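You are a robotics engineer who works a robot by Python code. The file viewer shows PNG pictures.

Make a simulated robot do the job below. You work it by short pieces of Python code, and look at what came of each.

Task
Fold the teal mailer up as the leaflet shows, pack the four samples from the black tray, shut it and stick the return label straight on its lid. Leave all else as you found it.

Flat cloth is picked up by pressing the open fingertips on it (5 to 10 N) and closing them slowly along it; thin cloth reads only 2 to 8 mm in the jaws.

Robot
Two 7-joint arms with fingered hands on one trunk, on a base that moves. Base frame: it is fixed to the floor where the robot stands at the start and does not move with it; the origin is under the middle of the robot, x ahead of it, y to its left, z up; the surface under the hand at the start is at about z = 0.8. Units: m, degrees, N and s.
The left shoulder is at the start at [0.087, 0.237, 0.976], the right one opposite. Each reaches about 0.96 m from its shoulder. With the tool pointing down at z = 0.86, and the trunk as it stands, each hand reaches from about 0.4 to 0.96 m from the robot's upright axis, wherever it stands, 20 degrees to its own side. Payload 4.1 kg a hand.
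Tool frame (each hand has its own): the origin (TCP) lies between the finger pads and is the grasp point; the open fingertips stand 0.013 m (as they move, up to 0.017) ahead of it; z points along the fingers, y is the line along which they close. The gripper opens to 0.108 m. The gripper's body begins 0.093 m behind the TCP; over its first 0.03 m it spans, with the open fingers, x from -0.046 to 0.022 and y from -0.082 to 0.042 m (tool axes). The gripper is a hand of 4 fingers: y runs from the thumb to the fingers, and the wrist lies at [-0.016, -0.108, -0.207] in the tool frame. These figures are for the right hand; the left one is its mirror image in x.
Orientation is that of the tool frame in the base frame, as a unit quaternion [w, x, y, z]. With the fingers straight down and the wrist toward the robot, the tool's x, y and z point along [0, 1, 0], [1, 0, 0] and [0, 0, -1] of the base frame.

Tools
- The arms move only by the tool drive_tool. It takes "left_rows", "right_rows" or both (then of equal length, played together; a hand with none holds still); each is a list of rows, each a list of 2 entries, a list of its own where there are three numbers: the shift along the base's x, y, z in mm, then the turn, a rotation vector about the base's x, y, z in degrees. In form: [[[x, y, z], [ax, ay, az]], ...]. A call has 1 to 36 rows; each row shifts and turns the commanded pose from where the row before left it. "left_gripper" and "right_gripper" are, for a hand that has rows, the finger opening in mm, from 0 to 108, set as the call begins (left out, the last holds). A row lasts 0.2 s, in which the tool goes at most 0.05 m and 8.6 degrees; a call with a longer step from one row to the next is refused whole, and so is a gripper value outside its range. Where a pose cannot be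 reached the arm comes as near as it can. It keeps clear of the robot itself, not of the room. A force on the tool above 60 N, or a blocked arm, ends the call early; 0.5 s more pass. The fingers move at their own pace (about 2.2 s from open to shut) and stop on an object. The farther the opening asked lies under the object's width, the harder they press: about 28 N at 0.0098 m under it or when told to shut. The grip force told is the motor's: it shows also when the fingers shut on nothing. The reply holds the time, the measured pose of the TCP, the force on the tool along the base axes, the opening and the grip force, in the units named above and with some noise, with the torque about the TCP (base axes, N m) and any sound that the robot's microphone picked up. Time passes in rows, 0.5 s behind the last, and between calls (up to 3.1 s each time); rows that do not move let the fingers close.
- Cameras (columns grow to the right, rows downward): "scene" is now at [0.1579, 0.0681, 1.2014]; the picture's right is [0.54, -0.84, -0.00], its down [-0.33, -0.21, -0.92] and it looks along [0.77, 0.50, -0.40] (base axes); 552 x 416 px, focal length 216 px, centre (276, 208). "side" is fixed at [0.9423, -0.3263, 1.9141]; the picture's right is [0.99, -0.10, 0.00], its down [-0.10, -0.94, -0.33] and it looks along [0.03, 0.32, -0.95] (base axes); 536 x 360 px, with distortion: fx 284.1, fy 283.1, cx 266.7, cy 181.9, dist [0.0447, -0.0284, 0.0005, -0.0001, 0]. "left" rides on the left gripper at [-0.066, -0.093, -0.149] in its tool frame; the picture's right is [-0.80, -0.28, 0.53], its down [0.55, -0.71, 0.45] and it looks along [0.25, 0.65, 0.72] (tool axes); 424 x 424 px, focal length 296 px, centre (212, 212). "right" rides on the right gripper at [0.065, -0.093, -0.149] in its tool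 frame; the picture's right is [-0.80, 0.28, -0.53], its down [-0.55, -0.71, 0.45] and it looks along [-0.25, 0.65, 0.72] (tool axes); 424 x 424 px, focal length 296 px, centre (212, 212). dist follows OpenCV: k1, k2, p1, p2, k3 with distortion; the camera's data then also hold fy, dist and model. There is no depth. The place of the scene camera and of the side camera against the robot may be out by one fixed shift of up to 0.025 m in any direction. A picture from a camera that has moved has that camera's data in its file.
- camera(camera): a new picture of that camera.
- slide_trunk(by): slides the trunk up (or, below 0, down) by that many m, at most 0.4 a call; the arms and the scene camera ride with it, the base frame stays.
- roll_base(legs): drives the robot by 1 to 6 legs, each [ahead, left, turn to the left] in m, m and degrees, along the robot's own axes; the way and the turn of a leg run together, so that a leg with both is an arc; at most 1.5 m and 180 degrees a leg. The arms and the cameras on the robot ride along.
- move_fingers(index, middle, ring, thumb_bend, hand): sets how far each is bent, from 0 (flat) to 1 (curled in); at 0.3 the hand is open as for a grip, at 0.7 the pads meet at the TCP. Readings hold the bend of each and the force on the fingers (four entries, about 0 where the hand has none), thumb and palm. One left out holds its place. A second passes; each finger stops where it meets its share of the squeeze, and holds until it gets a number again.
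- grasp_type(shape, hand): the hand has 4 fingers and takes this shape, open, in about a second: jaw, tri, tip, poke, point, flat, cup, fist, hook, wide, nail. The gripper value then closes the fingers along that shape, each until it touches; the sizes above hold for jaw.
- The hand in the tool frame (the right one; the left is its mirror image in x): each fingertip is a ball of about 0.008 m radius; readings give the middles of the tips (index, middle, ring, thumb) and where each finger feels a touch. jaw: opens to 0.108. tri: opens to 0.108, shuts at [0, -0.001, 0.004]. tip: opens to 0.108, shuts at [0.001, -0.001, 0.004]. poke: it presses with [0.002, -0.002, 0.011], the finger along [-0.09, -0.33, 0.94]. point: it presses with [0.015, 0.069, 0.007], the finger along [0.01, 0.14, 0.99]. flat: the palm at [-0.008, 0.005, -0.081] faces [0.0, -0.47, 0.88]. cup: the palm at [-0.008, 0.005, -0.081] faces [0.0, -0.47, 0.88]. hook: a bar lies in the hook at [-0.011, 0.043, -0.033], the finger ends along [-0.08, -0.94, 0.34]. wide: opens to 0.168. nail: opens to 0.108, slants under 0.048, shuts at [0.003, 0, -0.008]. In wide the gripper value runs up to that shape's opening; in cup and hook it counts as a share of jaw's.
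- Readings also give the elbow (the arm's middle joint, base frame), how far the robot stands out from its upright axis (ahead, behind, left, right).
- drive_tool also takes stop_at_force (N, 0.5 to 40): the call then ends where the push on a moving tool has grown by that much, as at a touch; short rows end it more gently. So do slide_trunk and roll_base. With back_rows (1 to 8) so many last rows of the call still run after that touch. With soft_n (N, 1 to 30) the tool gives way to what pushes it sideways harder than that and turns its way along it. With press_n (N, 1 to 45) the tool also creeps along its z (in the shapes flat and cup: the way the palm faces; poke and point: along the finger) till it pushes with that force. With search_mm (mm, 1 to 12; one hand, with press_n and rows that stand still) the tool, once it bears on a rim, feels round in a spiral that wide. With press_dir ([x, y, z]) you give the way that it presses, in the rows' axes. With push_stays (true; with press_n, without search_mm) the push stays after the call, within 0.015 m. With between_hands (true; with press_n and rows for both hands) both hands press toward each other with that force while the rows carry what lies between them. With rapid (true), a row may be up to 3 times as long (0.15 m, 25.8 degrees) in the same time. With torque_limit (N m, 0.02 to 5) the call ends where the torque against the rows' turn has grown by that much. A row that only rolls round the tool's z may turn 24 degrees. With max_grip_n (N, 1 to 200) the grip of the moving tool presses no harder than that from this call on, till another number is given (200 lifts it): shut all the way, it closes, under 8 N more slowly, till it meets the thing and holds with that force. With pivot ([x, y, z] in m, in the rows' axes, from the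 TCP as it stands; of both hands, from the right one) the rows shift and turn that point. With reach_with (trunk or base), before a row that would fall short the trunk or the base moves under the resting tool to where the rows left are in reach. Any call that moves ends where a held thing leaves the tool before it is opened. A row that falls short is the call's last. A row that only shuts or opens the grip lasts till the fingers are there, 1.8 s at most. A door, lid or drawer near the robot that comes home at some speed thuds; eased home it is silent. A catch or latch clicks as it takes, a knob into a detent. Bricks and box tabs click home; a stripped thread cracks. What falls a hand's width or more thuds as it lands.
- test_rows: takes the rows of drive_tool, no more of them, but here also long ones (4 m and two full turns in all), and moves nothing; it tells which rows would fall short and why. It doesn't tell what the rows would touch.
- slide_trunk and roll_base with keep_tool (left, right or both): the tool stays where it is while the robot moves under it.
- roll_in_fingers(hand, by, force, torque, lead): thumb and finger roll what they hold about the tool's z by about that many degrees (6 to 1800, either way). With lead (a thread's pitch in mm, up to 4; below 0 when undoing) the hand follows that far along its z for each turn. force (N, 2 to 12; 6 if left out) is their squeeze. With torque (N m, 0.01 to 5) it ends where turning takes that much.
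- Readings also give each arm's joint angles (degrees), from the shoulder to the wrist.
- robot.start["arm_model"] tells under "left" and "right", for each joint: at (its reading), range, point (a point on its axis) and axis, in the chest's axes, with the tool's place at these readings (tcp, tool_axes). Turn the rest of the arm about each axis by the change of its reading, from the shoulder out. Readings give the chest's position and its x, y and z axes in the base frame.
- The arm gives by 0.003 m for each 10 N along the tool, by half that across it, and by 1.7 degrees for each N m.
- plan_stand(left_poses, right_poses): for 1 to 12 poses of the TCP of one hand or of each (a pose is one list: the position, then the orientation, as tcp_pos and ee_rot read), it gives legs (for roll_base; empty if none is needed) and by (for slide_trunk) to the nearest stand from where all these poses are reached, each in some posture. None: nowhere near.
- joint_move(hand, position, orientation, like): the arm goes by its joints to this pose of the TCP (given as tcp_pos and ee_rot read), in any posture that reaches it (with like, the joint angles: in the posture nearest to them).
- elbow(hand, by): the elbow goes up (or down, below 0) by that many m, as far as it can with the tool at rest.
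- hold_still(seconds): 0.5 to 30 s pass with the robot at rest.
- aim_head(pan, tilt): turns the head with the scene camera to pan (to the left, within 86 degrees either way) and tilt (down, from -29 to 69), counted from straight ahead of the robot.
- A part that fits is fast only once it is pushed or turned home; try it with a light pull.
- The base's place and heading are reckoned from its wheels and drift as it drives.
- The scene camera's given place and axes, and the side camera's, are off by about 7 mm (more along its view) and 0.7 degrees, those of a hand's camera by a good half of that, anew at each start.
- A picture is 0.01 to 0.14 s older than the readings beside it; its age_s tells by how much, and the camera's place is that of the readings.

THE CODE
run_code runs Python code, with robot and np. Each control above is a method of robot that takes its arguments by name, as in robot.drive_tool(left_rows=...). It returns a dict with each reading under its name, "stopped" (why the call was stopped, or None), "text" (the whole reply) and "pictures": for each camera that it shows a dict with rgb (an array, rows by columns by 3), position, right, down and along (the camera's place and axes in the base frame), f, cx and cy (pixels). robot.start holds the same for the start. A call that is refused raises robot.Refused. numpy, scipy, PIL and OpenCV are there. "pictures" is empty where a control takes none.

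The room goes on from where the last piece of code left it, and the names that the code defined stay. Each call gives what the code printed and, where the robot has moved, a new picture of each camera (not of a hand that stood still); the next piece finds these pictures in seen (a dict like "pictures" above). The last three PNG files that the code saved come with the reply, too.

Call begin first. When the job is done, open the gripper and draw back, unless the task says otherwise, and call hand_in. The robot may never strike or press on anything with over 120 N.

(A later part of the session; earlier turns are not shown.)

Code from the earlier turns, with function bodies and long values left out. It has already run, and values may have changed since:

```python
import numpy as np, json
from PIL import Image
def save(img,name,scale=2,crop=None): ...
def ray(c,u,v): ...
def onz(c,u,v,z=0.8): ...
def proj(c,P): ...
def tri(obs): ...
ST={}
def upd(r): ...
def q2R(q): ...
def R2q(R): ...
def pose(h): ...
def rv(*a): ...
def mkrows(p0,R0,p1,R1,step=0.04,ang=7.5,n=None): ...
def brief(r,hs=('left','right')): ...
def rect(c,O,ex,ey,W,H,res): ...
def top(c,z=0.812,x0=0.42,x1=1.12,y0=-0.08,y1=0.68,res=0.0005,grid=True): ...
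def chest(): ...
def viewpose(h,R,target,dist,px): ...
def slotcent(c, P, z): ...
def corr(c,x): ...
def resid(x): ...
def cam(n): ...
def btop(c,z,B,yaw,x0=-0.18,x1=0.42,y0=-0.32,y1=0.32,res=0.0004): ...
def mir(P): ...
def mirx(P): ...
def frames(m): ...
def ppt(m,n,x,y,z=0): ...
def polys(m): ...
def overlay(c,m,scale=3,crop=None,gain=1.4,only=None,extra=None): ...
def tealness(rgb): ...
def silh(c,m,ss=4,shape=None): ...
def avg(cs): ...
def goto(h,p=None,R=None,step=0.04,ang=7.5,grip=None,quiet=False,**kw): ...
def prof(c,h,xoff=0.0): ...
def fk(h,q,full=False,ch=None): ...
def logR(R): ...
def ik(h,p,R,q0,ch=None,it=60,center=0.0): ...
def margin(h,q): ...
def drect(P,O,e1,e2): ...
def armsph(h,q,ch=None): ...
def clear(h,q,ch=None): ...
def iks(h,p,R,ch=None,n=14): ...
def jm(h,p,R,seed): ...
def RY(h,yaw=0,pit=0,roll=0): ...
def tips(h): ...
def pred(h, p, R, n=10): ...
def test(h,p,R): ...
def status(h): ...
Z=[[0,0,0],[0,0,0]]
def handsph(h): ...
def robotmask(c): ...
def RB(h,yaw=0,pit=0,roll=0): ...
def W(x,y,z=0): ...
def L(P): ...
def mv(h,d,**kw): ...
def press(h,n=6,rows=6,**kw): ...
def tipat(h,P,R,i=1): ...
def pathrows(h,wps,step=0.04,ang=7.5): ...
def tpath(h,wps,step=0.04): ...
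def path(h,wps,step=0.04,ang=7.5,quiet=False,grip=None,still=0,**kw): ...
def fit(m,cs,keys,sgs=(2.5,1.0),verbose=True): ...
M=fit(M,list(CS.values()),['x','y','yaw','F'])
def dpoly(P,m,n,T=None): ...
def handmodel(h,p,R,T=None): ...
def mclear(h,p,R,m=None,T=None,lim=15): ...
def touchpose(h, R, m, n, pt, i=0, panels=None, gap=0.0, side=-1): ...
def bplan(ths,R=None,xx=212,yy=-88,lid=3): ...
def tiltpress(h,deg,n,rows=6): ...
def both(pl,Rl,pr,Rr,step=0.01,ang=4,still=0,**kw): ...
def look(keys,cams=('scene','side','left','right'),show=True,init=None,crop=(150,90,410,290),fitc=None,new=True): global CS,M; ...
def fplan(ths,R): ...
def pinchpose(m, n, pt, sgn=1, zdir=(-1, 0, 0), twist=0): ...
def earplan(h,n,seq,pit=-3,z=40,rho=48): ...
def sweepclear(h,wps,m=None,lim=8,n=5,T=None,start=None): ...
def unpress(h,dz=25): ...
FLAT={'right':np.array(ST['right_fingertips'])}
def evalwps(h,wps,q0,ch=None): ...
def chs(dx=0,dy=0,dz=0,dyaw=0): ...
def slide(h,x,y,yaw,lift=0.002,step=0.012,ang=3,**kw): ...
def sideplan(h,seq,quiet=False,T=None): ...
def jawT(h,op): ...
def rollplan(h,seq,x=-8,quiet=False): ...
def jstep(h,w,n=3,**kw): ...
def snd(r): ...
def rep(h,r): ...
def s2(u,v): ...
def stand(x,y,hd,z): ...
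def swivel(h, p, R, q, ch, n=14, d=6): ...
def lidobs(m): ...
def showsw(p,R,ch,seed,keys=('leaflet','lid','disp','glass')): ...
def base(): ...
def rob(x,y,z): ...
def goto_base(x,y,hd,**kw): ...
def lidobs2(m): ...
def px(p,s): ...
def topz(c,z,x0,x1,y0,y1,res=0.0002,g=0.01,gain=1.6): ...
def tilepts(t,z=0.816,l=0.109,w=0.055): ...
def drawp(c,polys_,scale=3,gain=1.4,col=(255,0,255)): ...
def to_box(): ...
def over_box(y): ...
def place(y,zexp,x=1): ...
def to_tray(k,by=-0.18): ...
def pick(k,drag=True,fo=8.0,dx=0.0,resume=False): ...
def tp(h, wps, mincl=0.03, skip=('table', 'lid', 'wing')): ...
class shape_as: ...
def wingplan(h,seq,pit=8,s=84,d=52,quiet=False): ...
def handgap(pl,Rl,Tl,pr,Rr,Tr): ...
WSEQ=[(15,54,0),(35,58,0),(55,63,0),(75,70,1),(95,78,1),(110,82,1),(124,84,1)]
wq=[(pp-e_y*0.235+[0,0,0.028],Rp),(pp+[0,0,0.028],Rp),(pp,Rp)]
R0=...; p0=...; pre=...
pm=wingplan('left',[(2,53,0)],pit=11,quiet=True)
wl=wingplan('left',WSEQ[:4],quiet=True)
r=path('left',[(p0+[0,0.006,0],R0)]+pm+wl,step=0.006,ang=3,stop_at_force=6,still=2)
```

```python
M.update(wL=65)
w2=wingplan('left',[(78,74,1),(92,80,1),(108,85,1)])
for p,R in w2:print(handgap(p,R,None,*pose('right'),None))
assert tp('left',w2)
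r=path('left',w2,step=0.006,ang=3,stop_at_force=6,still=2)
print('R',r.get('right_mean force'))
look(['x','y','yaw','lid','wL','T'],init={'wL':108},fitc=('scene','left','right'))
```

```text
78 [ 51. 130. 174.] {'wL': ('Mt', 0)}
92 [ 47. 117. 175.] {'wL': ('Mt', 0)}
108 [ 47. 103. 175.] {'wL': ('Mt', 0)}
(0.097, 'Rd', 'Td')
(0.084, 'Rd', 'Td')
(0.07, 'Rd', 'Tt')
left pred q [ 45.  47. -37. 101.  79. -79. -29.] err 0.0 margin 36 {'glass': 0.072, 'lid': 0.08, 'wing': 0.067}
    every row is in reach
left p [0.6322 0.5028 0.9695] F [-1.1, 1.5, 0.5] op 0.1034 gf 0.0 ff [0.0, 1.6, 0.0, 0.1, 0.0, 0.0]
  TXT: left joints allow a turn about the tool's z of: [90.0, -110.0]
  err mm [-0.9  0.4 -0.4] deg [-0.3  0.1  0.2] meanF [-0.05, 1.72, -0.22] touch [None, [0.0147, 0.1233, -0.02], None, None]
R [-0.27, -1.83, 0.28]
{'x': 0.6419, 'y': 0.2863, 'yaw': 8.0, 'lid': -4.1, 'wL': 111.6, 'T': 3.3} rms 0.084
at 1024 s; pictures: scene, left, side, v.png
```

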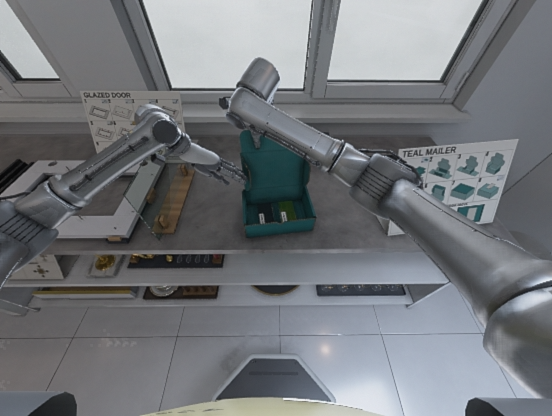

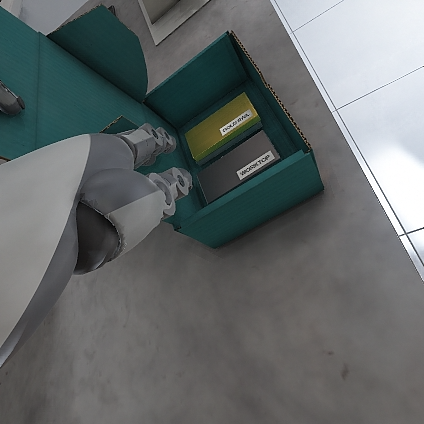

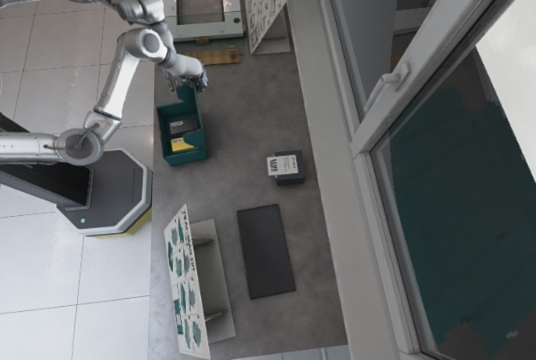

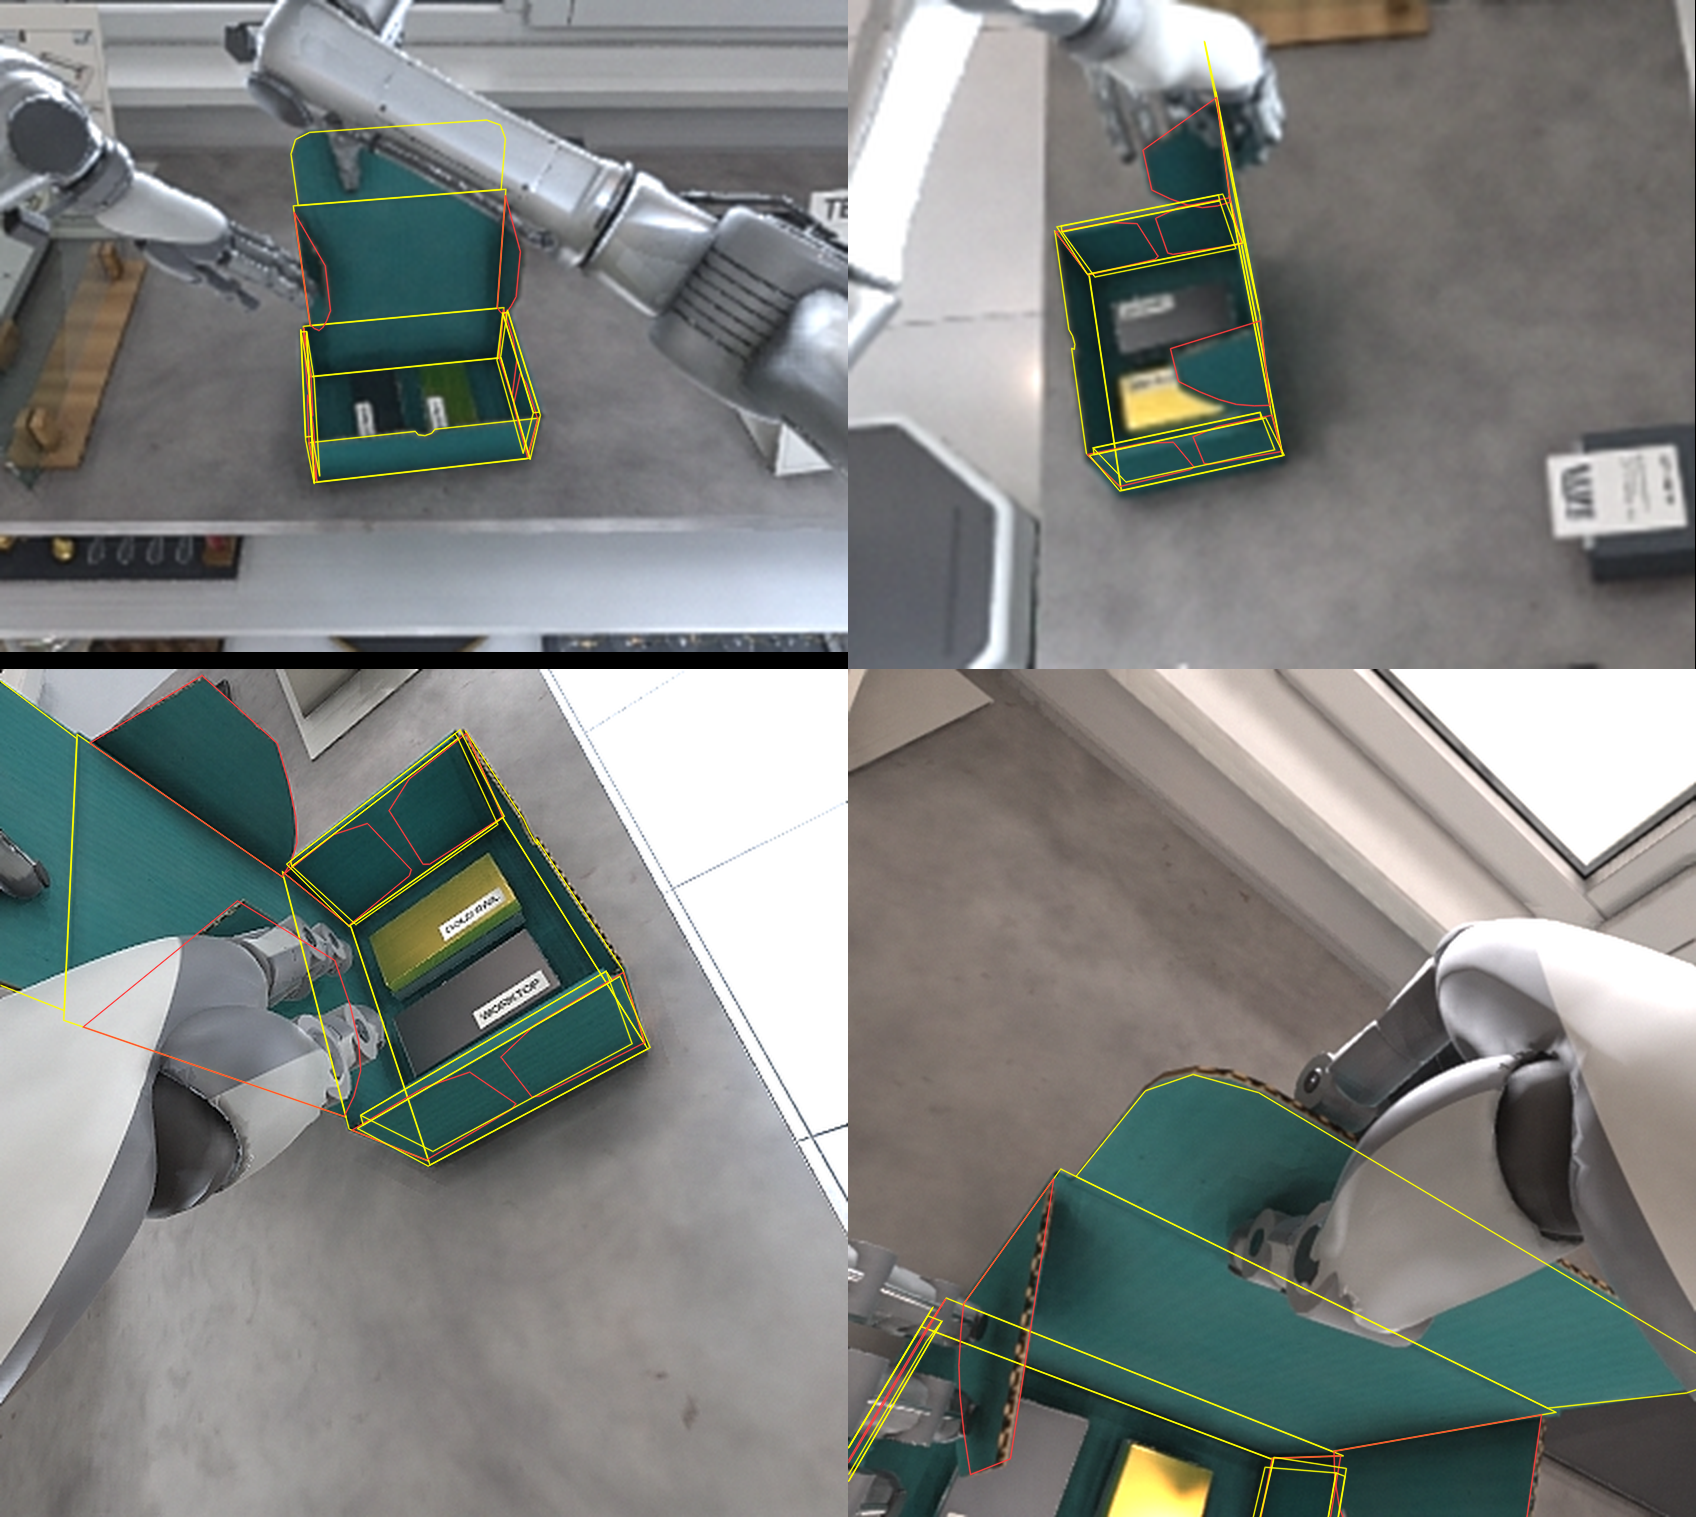

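```python
w3=wingplan('left',[(118,88,1),(123,89,1)])
assert tp('left',w3)
r=path('left',w3,step=0.006,ang=3,stop_at_force=6,still=3)
look(['x','y','yaw','lid','wL','T'],init={'wL':124},fitc=('scene','left','right'))
import shutil;shutil.copy('v.png','a.png')
wb=wingplan('left',[(108,85,1),(92,80,1),(72,74,1)],quiet=True);wb.append((wb[-1][0]+[0,0.02,0],wb[-1][1]))
assert tp('left',wb)
r=path('left',wb,step=0.01,ang=4,still=3)
look(['x','y','yaw','lid','wL','T'],init={'wL':86,'yaw':5,'x':0.647,'y':0.293,'lid':-2},fitc=('scene','left','right'))
```

```text
118 [ 46.  96. 174.] {'wL': ('Rt', 0)}
123 [ 46.  94. 174.] {'wL': ('Rt', 0)}
left pred q [ 47.  45. -38.  96.  81. -80. -35.] err 0.0001 margin 35 {'glass': 0.068, 'lid': 0.069, 'wing': 0.057}
    every row is in reach
left p [0.6455 0.4993 0.9669] F [-2.5, 3.0, 0.2] op 0.1034 gf 0.1 ff [0.1, 0.0, 3.6, 0.1, 0.0, 0.0]
  TXT: left joints allow a turn about the tool's z of: [90.0, -120.0]
  err mm [-0.3  0.4 -0.3] deg [-0.  -0.3 -0.4] meanF [-2.09, 2.6, 1.15] touch [None, None, [0.0401, 0.1126, -0.0226], None]
{'x': 0.6453, 'y': 0.2879, 'yaw': 7.3, 'lid': -2.7, 'wL': 126.1, 'T': 5.4} rms 0.102
left pred q [ 39.  52. -33. 105.  77. -77. -22.] err 0.0003 margin 35 {'glass': 0.07, 'lid': 0.078, 'wing': 0.062}
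    every row is in reach
left p [0.6226 0.5524 0.9663] F [-0.3, -0.2, 0.1] op 0.1034 gf 0.0 ff [0.0, 0.1, 0.1, 0.0, 0.0, 0.1]
  TXT: left joints allow a turn about the tool's z of: [130.0, -100.0]
  err mm [ 2.3 -1.5 -1. ] deg [0.  0.3 0.2] meanF [-0.11, -0.03, -0.02] touch None
{'x': 0.6453, 'y': 0.2899, 'yaw': 6.1, 'lid': -1.9, 'wL': 87.9, 'T': -8.3} rms 0.17
at 1030 s; pictures: scene, left, side, a.png, v.png
```

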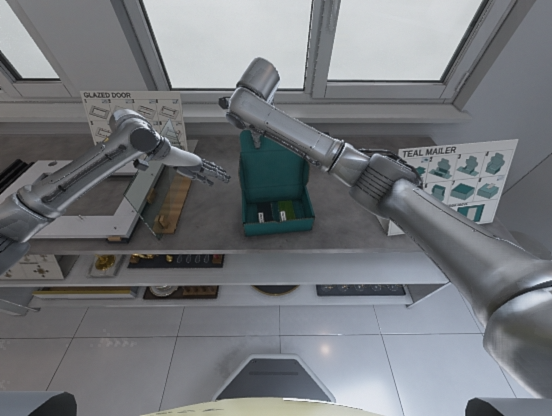

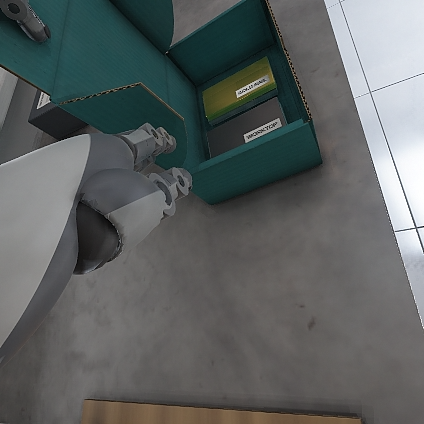

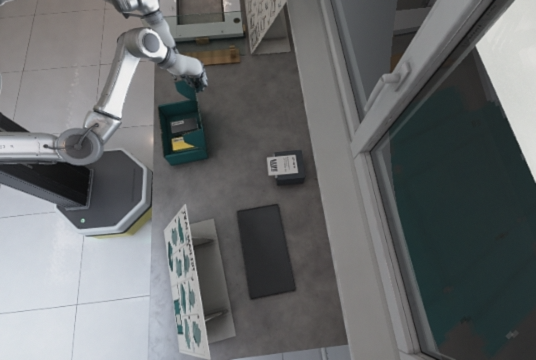

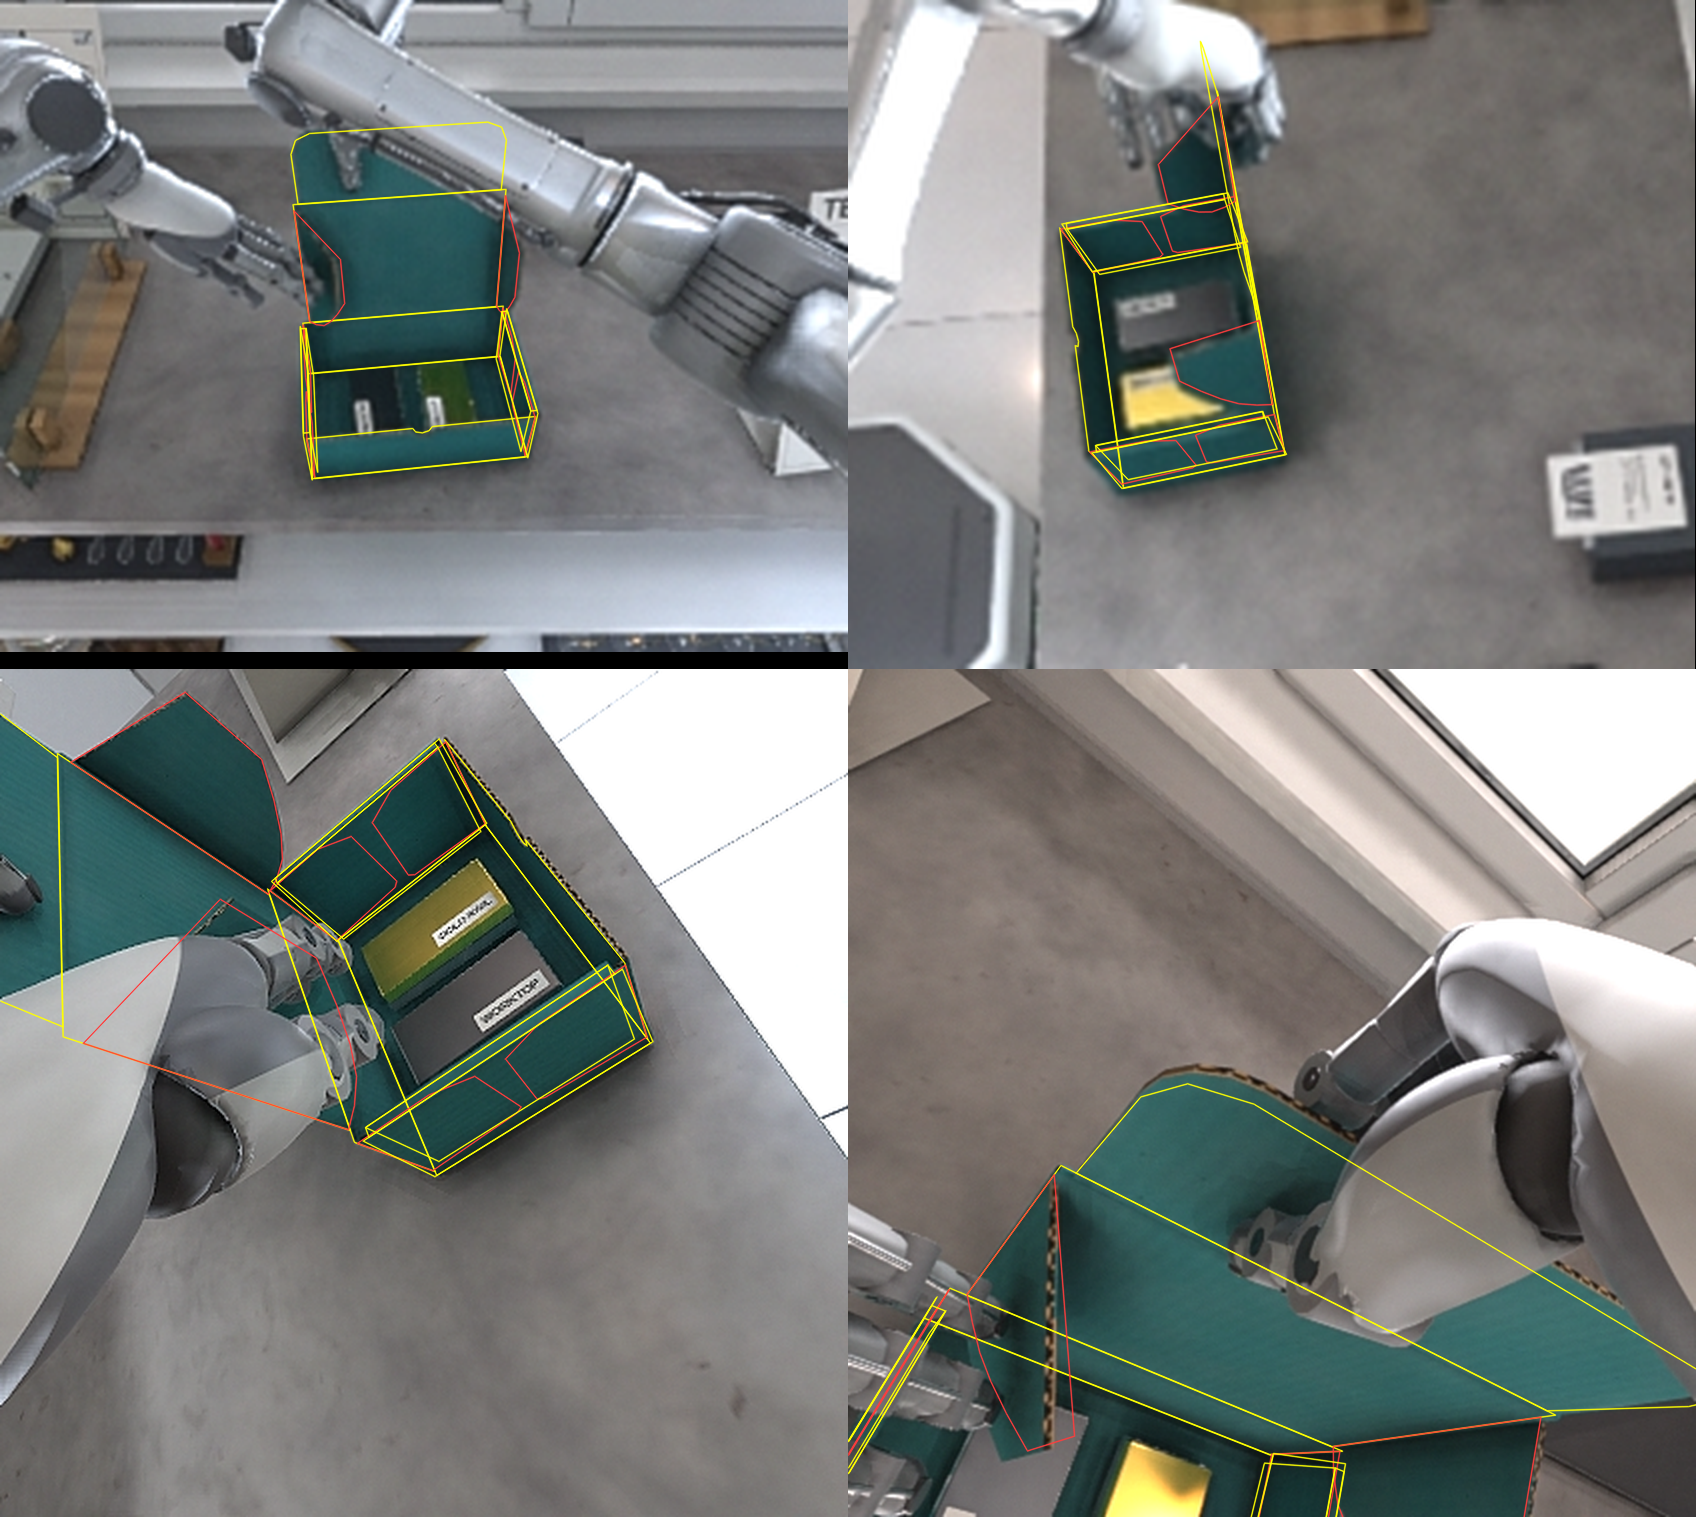

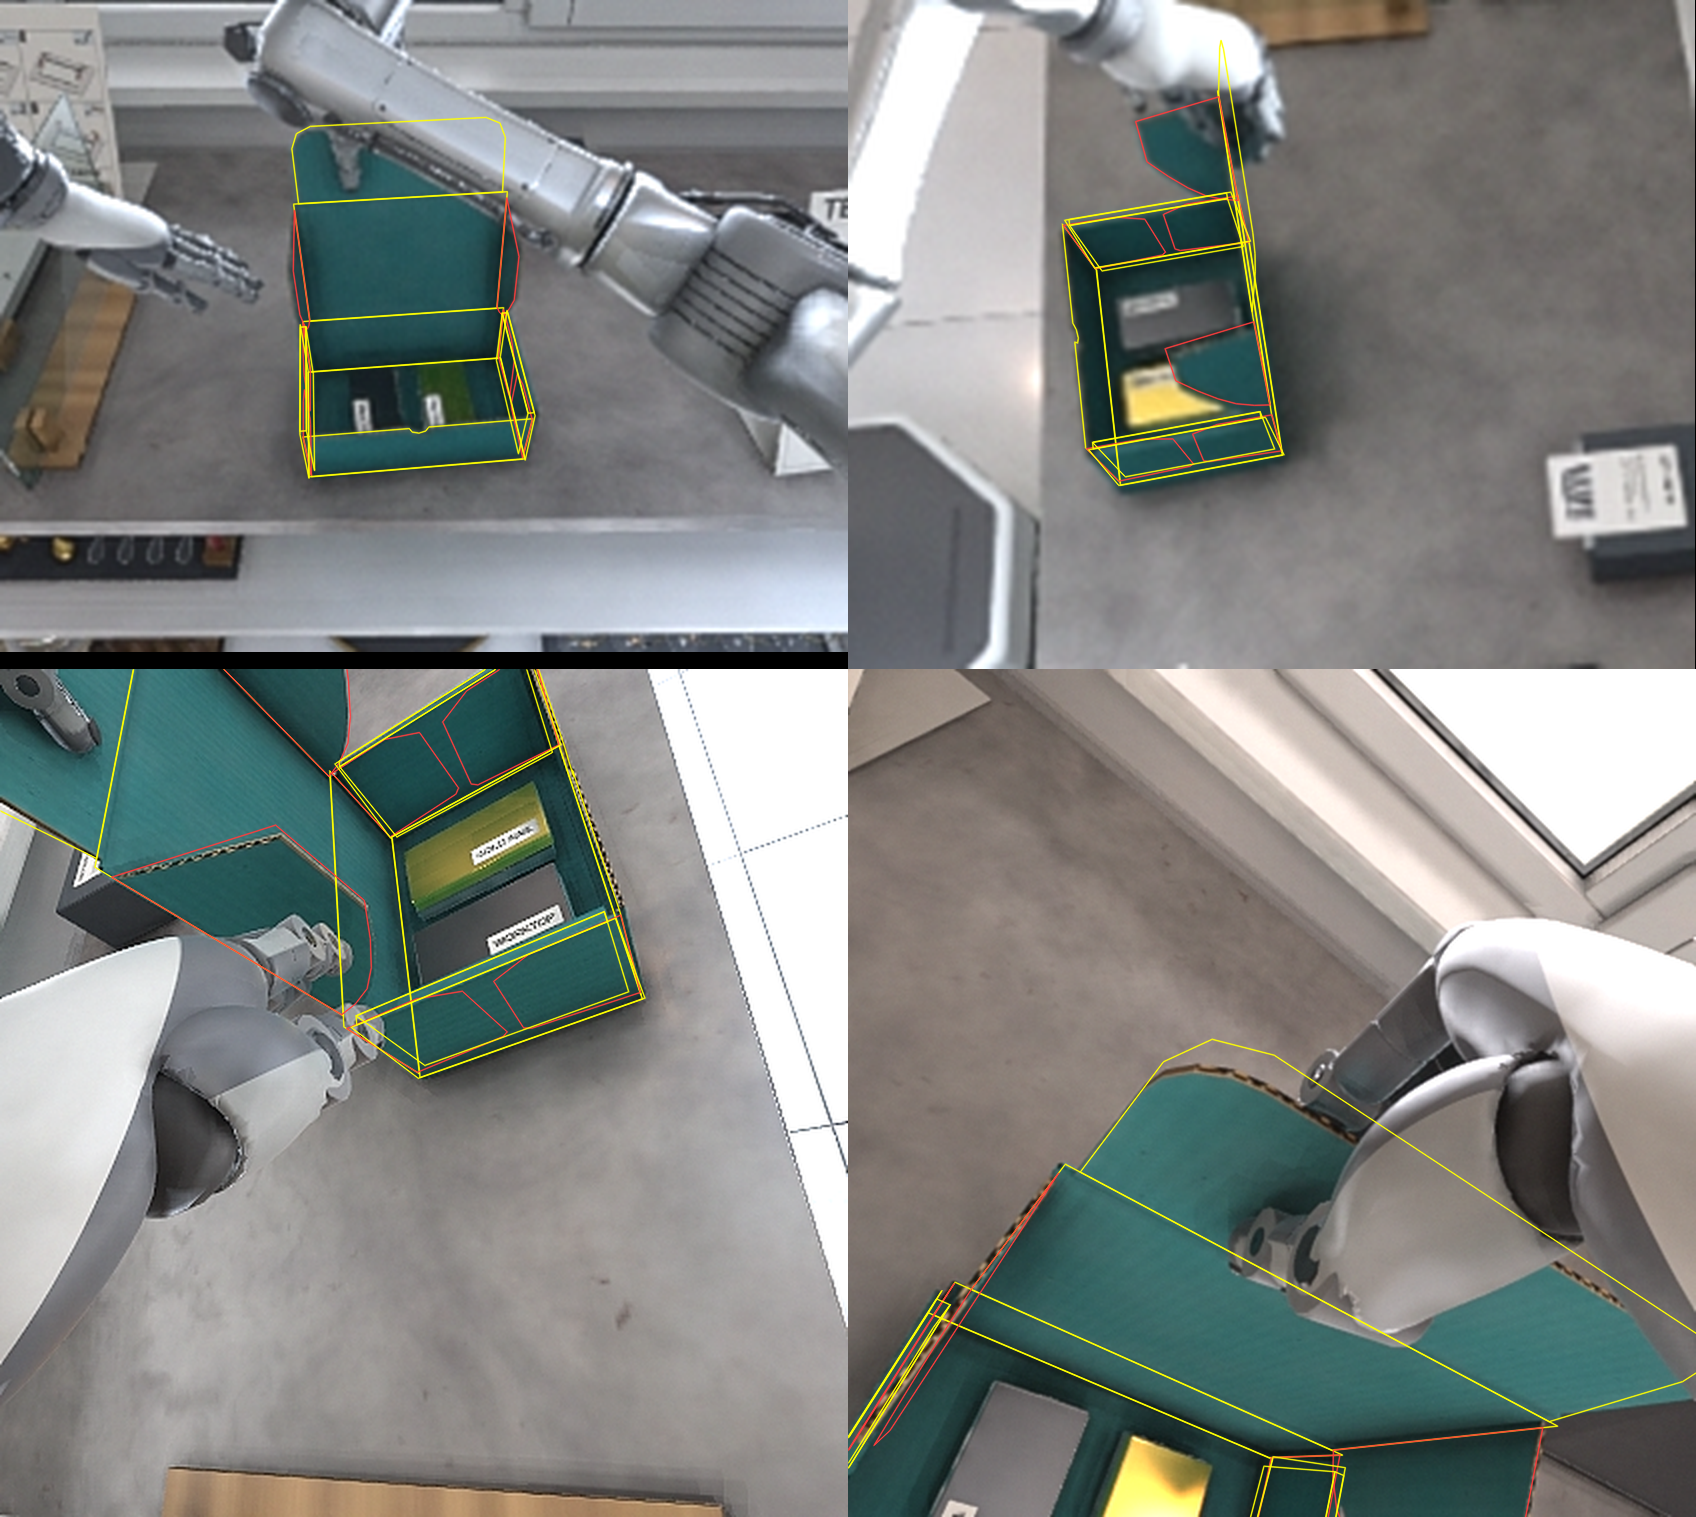

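```python
Mfree=dict(M);M.update(x=0.6453,y=0.2879,yaw=7.3,lid=-2.7,T=3)
w4=wingplan('left',[(72,74,1),(92,80,1),(108,85,1),(120,88,1),(128,89,1)])
print((w4[-1][0]-w3[-1][0])*1000)
assert tp('left',w4)
r=path('left',w4,step=0.008,ang=4,stop_at_force=7,still=4)
c2=cam('right');Image.fromarray(overlay(c2,dict(M,wL=125),2)).save('a.png')
r=path('left',wb,step=0.01,ang=4,still=3)
M.update(Mfree);M.update(T=0,wL=88)
look(['x','y','yaw','lid','wL'],fitc=('scene','left','right'))
```

```text
72 [ 50. 138. 172.] {'wL': ('It', 0)}
92 [ 43. 117. 173.] {'wL': ('Mt', 0)}
108 [ 43. 103. 173.] {'wL': ('Mt', 0)}
120 [ 44.  94. 173.] {'wL': ('Rt', 0)}
128 [ 44.  90. 173.] {'wL': ('Rt', 0)}
[ 3.2667 -2.2051  0.8897]
left pred q [ 47.  45. -38.  95.  81. -81. -36.] err 0.0001 margin 34 {'glass': 0.068, 'lid': 0.065, 'wing': 0.055}
    every row is in reach
left p [0.6474 0.4978 0.9675] F [-0.9, 2.2, -0.9] op 0.1034 gf 0.0 ff [0.0, 0.0, 2.5, 0.0, 0.0, 0.0]
  TXT: left joints allow a turn about the tool's z of: [90.0, -120.0]
  err mm [-1.6  1.1 -0.5] deg [ 0.2  0.  -0. ] meanF [-1.19, 2.77, -0.29] touch [None, None, [0.0389, 0.1126, -0.0235], None]
left p [0.6209 0.5537 0.9699] F [-0.4, 0.4, 0.7] op 0.1034 gf 0.0 ff [0.0, 0.0, 0.1, 0.0, 0.0, 0.0]
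  TXT: left joints allow a turn about the tool's z of: [130.0, -100.0]
  err mm [ 0.6 -0.2  2.6] deg [ 0.  -0.2 -0.2] meanF [-0.04, -0.02, -0.19] touch None
{'x': 0.6436, 'y': 0.2983, 'yaw': 2.2, 'lid': -1.1, 'wL': 95.2} rms 0.204
at 1037 s; pictures: scene, side, a.png, v.png
```

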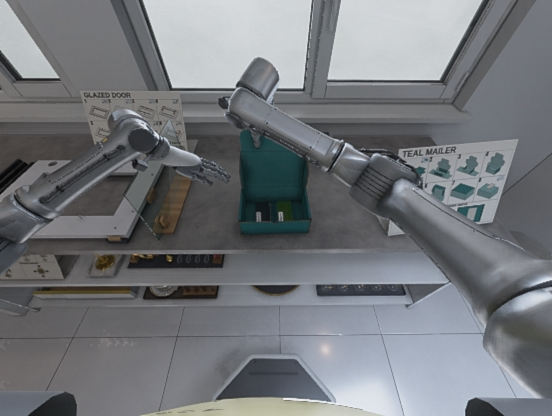

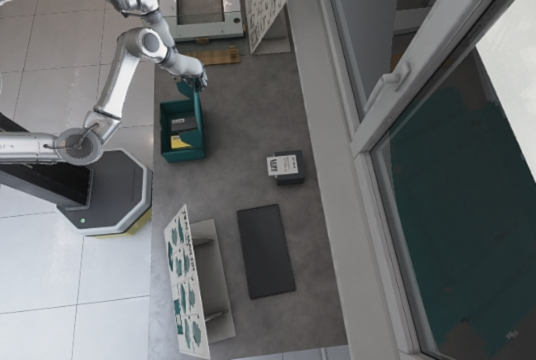

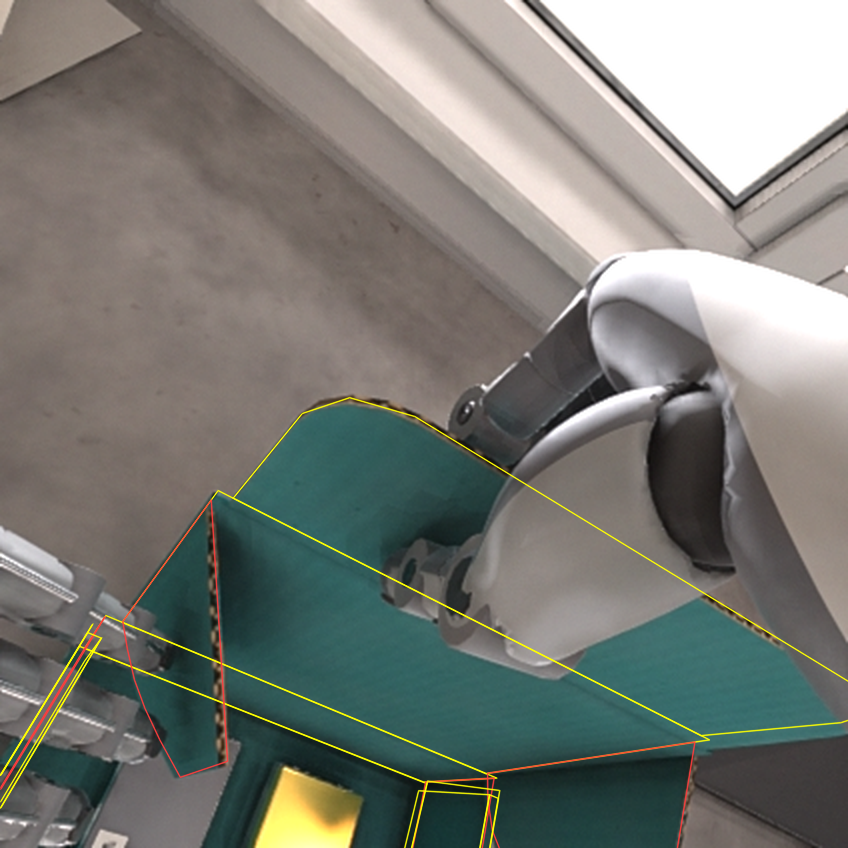

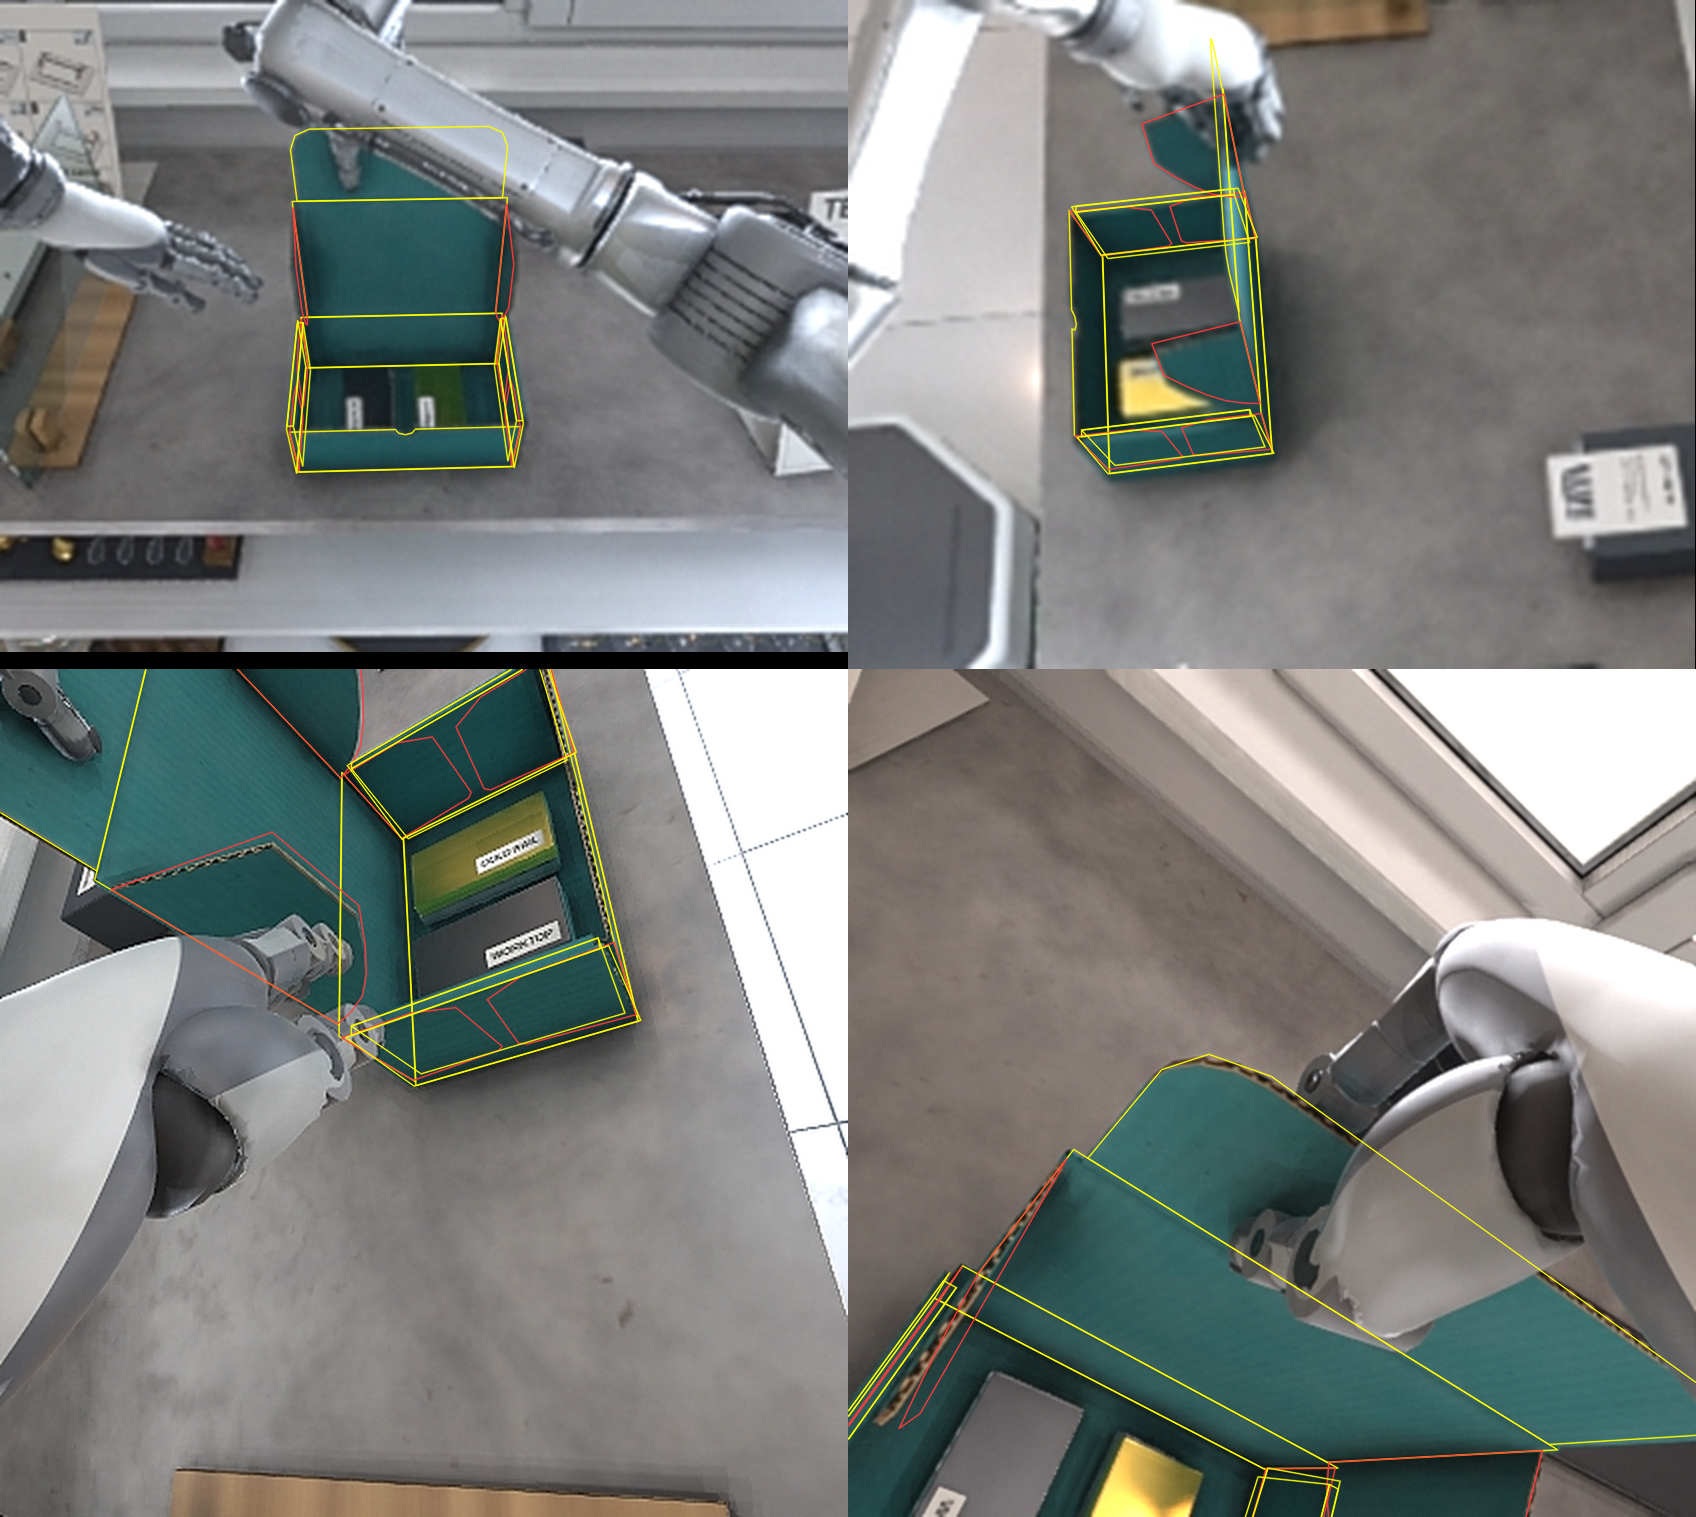

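```python
r=upd(robot.drive_tool(right_rows=[Z]*7,right_gripper=100));rep('right',r)
look(['x','y','yaw','lid','T'],init={'wL':90.5},fitc=('scene','left','right'))
Rb=RB('left',35,-40)
pb=touchpose('left',Rb,M,'lid',(157.5+115,0),1,['lid'],side=1)
print('backstop',pb,L(pb+Rb@np.array(ST['left_fingertips'][1])).round(),mclear('left',pb,Rb,lim=30),mclear('left',pb,Rb,dict(M,T=106),lim=30))
def flapplan(h,seq,y=0,quiet=False):
    out=[]
    for a,rho,yw,pit in seq:
        R=RB(h,yw,pit);m=dict(M,T=a);p=touchpose(h,R,m,'T',(307+rho,y),0,['T']);out.append((p,R))
        if not quiet:print(a,L(p+R@np.array(ST[h+'_fingertips'][0])).round(),mclear(h,p,R,m,lim=14),handgap(pb,Rb,FLAT['left'],p,R,None))
    return out
wf=flapplan('right',[(0,55,30,10),(20,55,30,5),(40,55,30,0),(60,55,30,-5),(80,55,30,-10),(95,55,30,-15),(106,55,30,-20)])
print(evalwps('left',[(pb,Rb)],ST['left_joint angles']));print(evalwps('right',wf,ST['right_joint angles']))
```

```text
op 0.0999 f [163.  50. 249.] th [ 47.  42. 258.] F [-0.02, -0.01, -0.06] ff [0.0, 0.0, 0.0, 0.0, 0.2, 0.0] gf 0.0 []
{'x': 0.6449, 'y': 0.2959, 'yaw': 1.7, 'lid': -1.0, 'T': 8.7} rms 0.211
backstop [0.6569 0.3299 0.9081] [ 80.  -0. 199.] {'lid': ('Rt', 0), 'T': ('Rd', 28), 'wL': ('pa', 16)} {'lid': ('Rt', 0), 'T': ('Id', -6), 'wL': ('pa', 16)}
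0 [114.  -0. 285.] {'T': ('It', 0)} (0.077, 'Mt', 'It')
20 [ 95.   0. 287.] {'T': ('It', 0)} (0.074, 'Mt', 'It')
40 [ 76.  -0. 282.] {'T': ('It', 0)} (0.067, 'Md', 'It')
60 [ 60.   0. 271.] {'T': ('It', 0)} (0.053, 'Id', 'It')
80 [ 49.  -0. 256.] {'T': ('It', 0)} (0.035, 'Id', 'It')
95 [ 44.   0. 242.] {'T': ('It', 0)} (0.02, 'Id', 'It')
106 [ 43.   0. 232.] {'T': ('Mt', 0)} (0.012, 'Id', 'It')
(array([ 12.,  13., -30., 102.,  11., -29.,   7.]), np.float64(0.0), 36, {'table': 0.143, 'lid': 0.085, 'wing': 0.085})
(array([ 43.,  38., -55., 117.,  17., -60.,  50.]), np.float64(0.0), 27, {'lid': 0.05, 'wing': 0.117})
at 1040 s; pictures: scene, right, side, v.png
```

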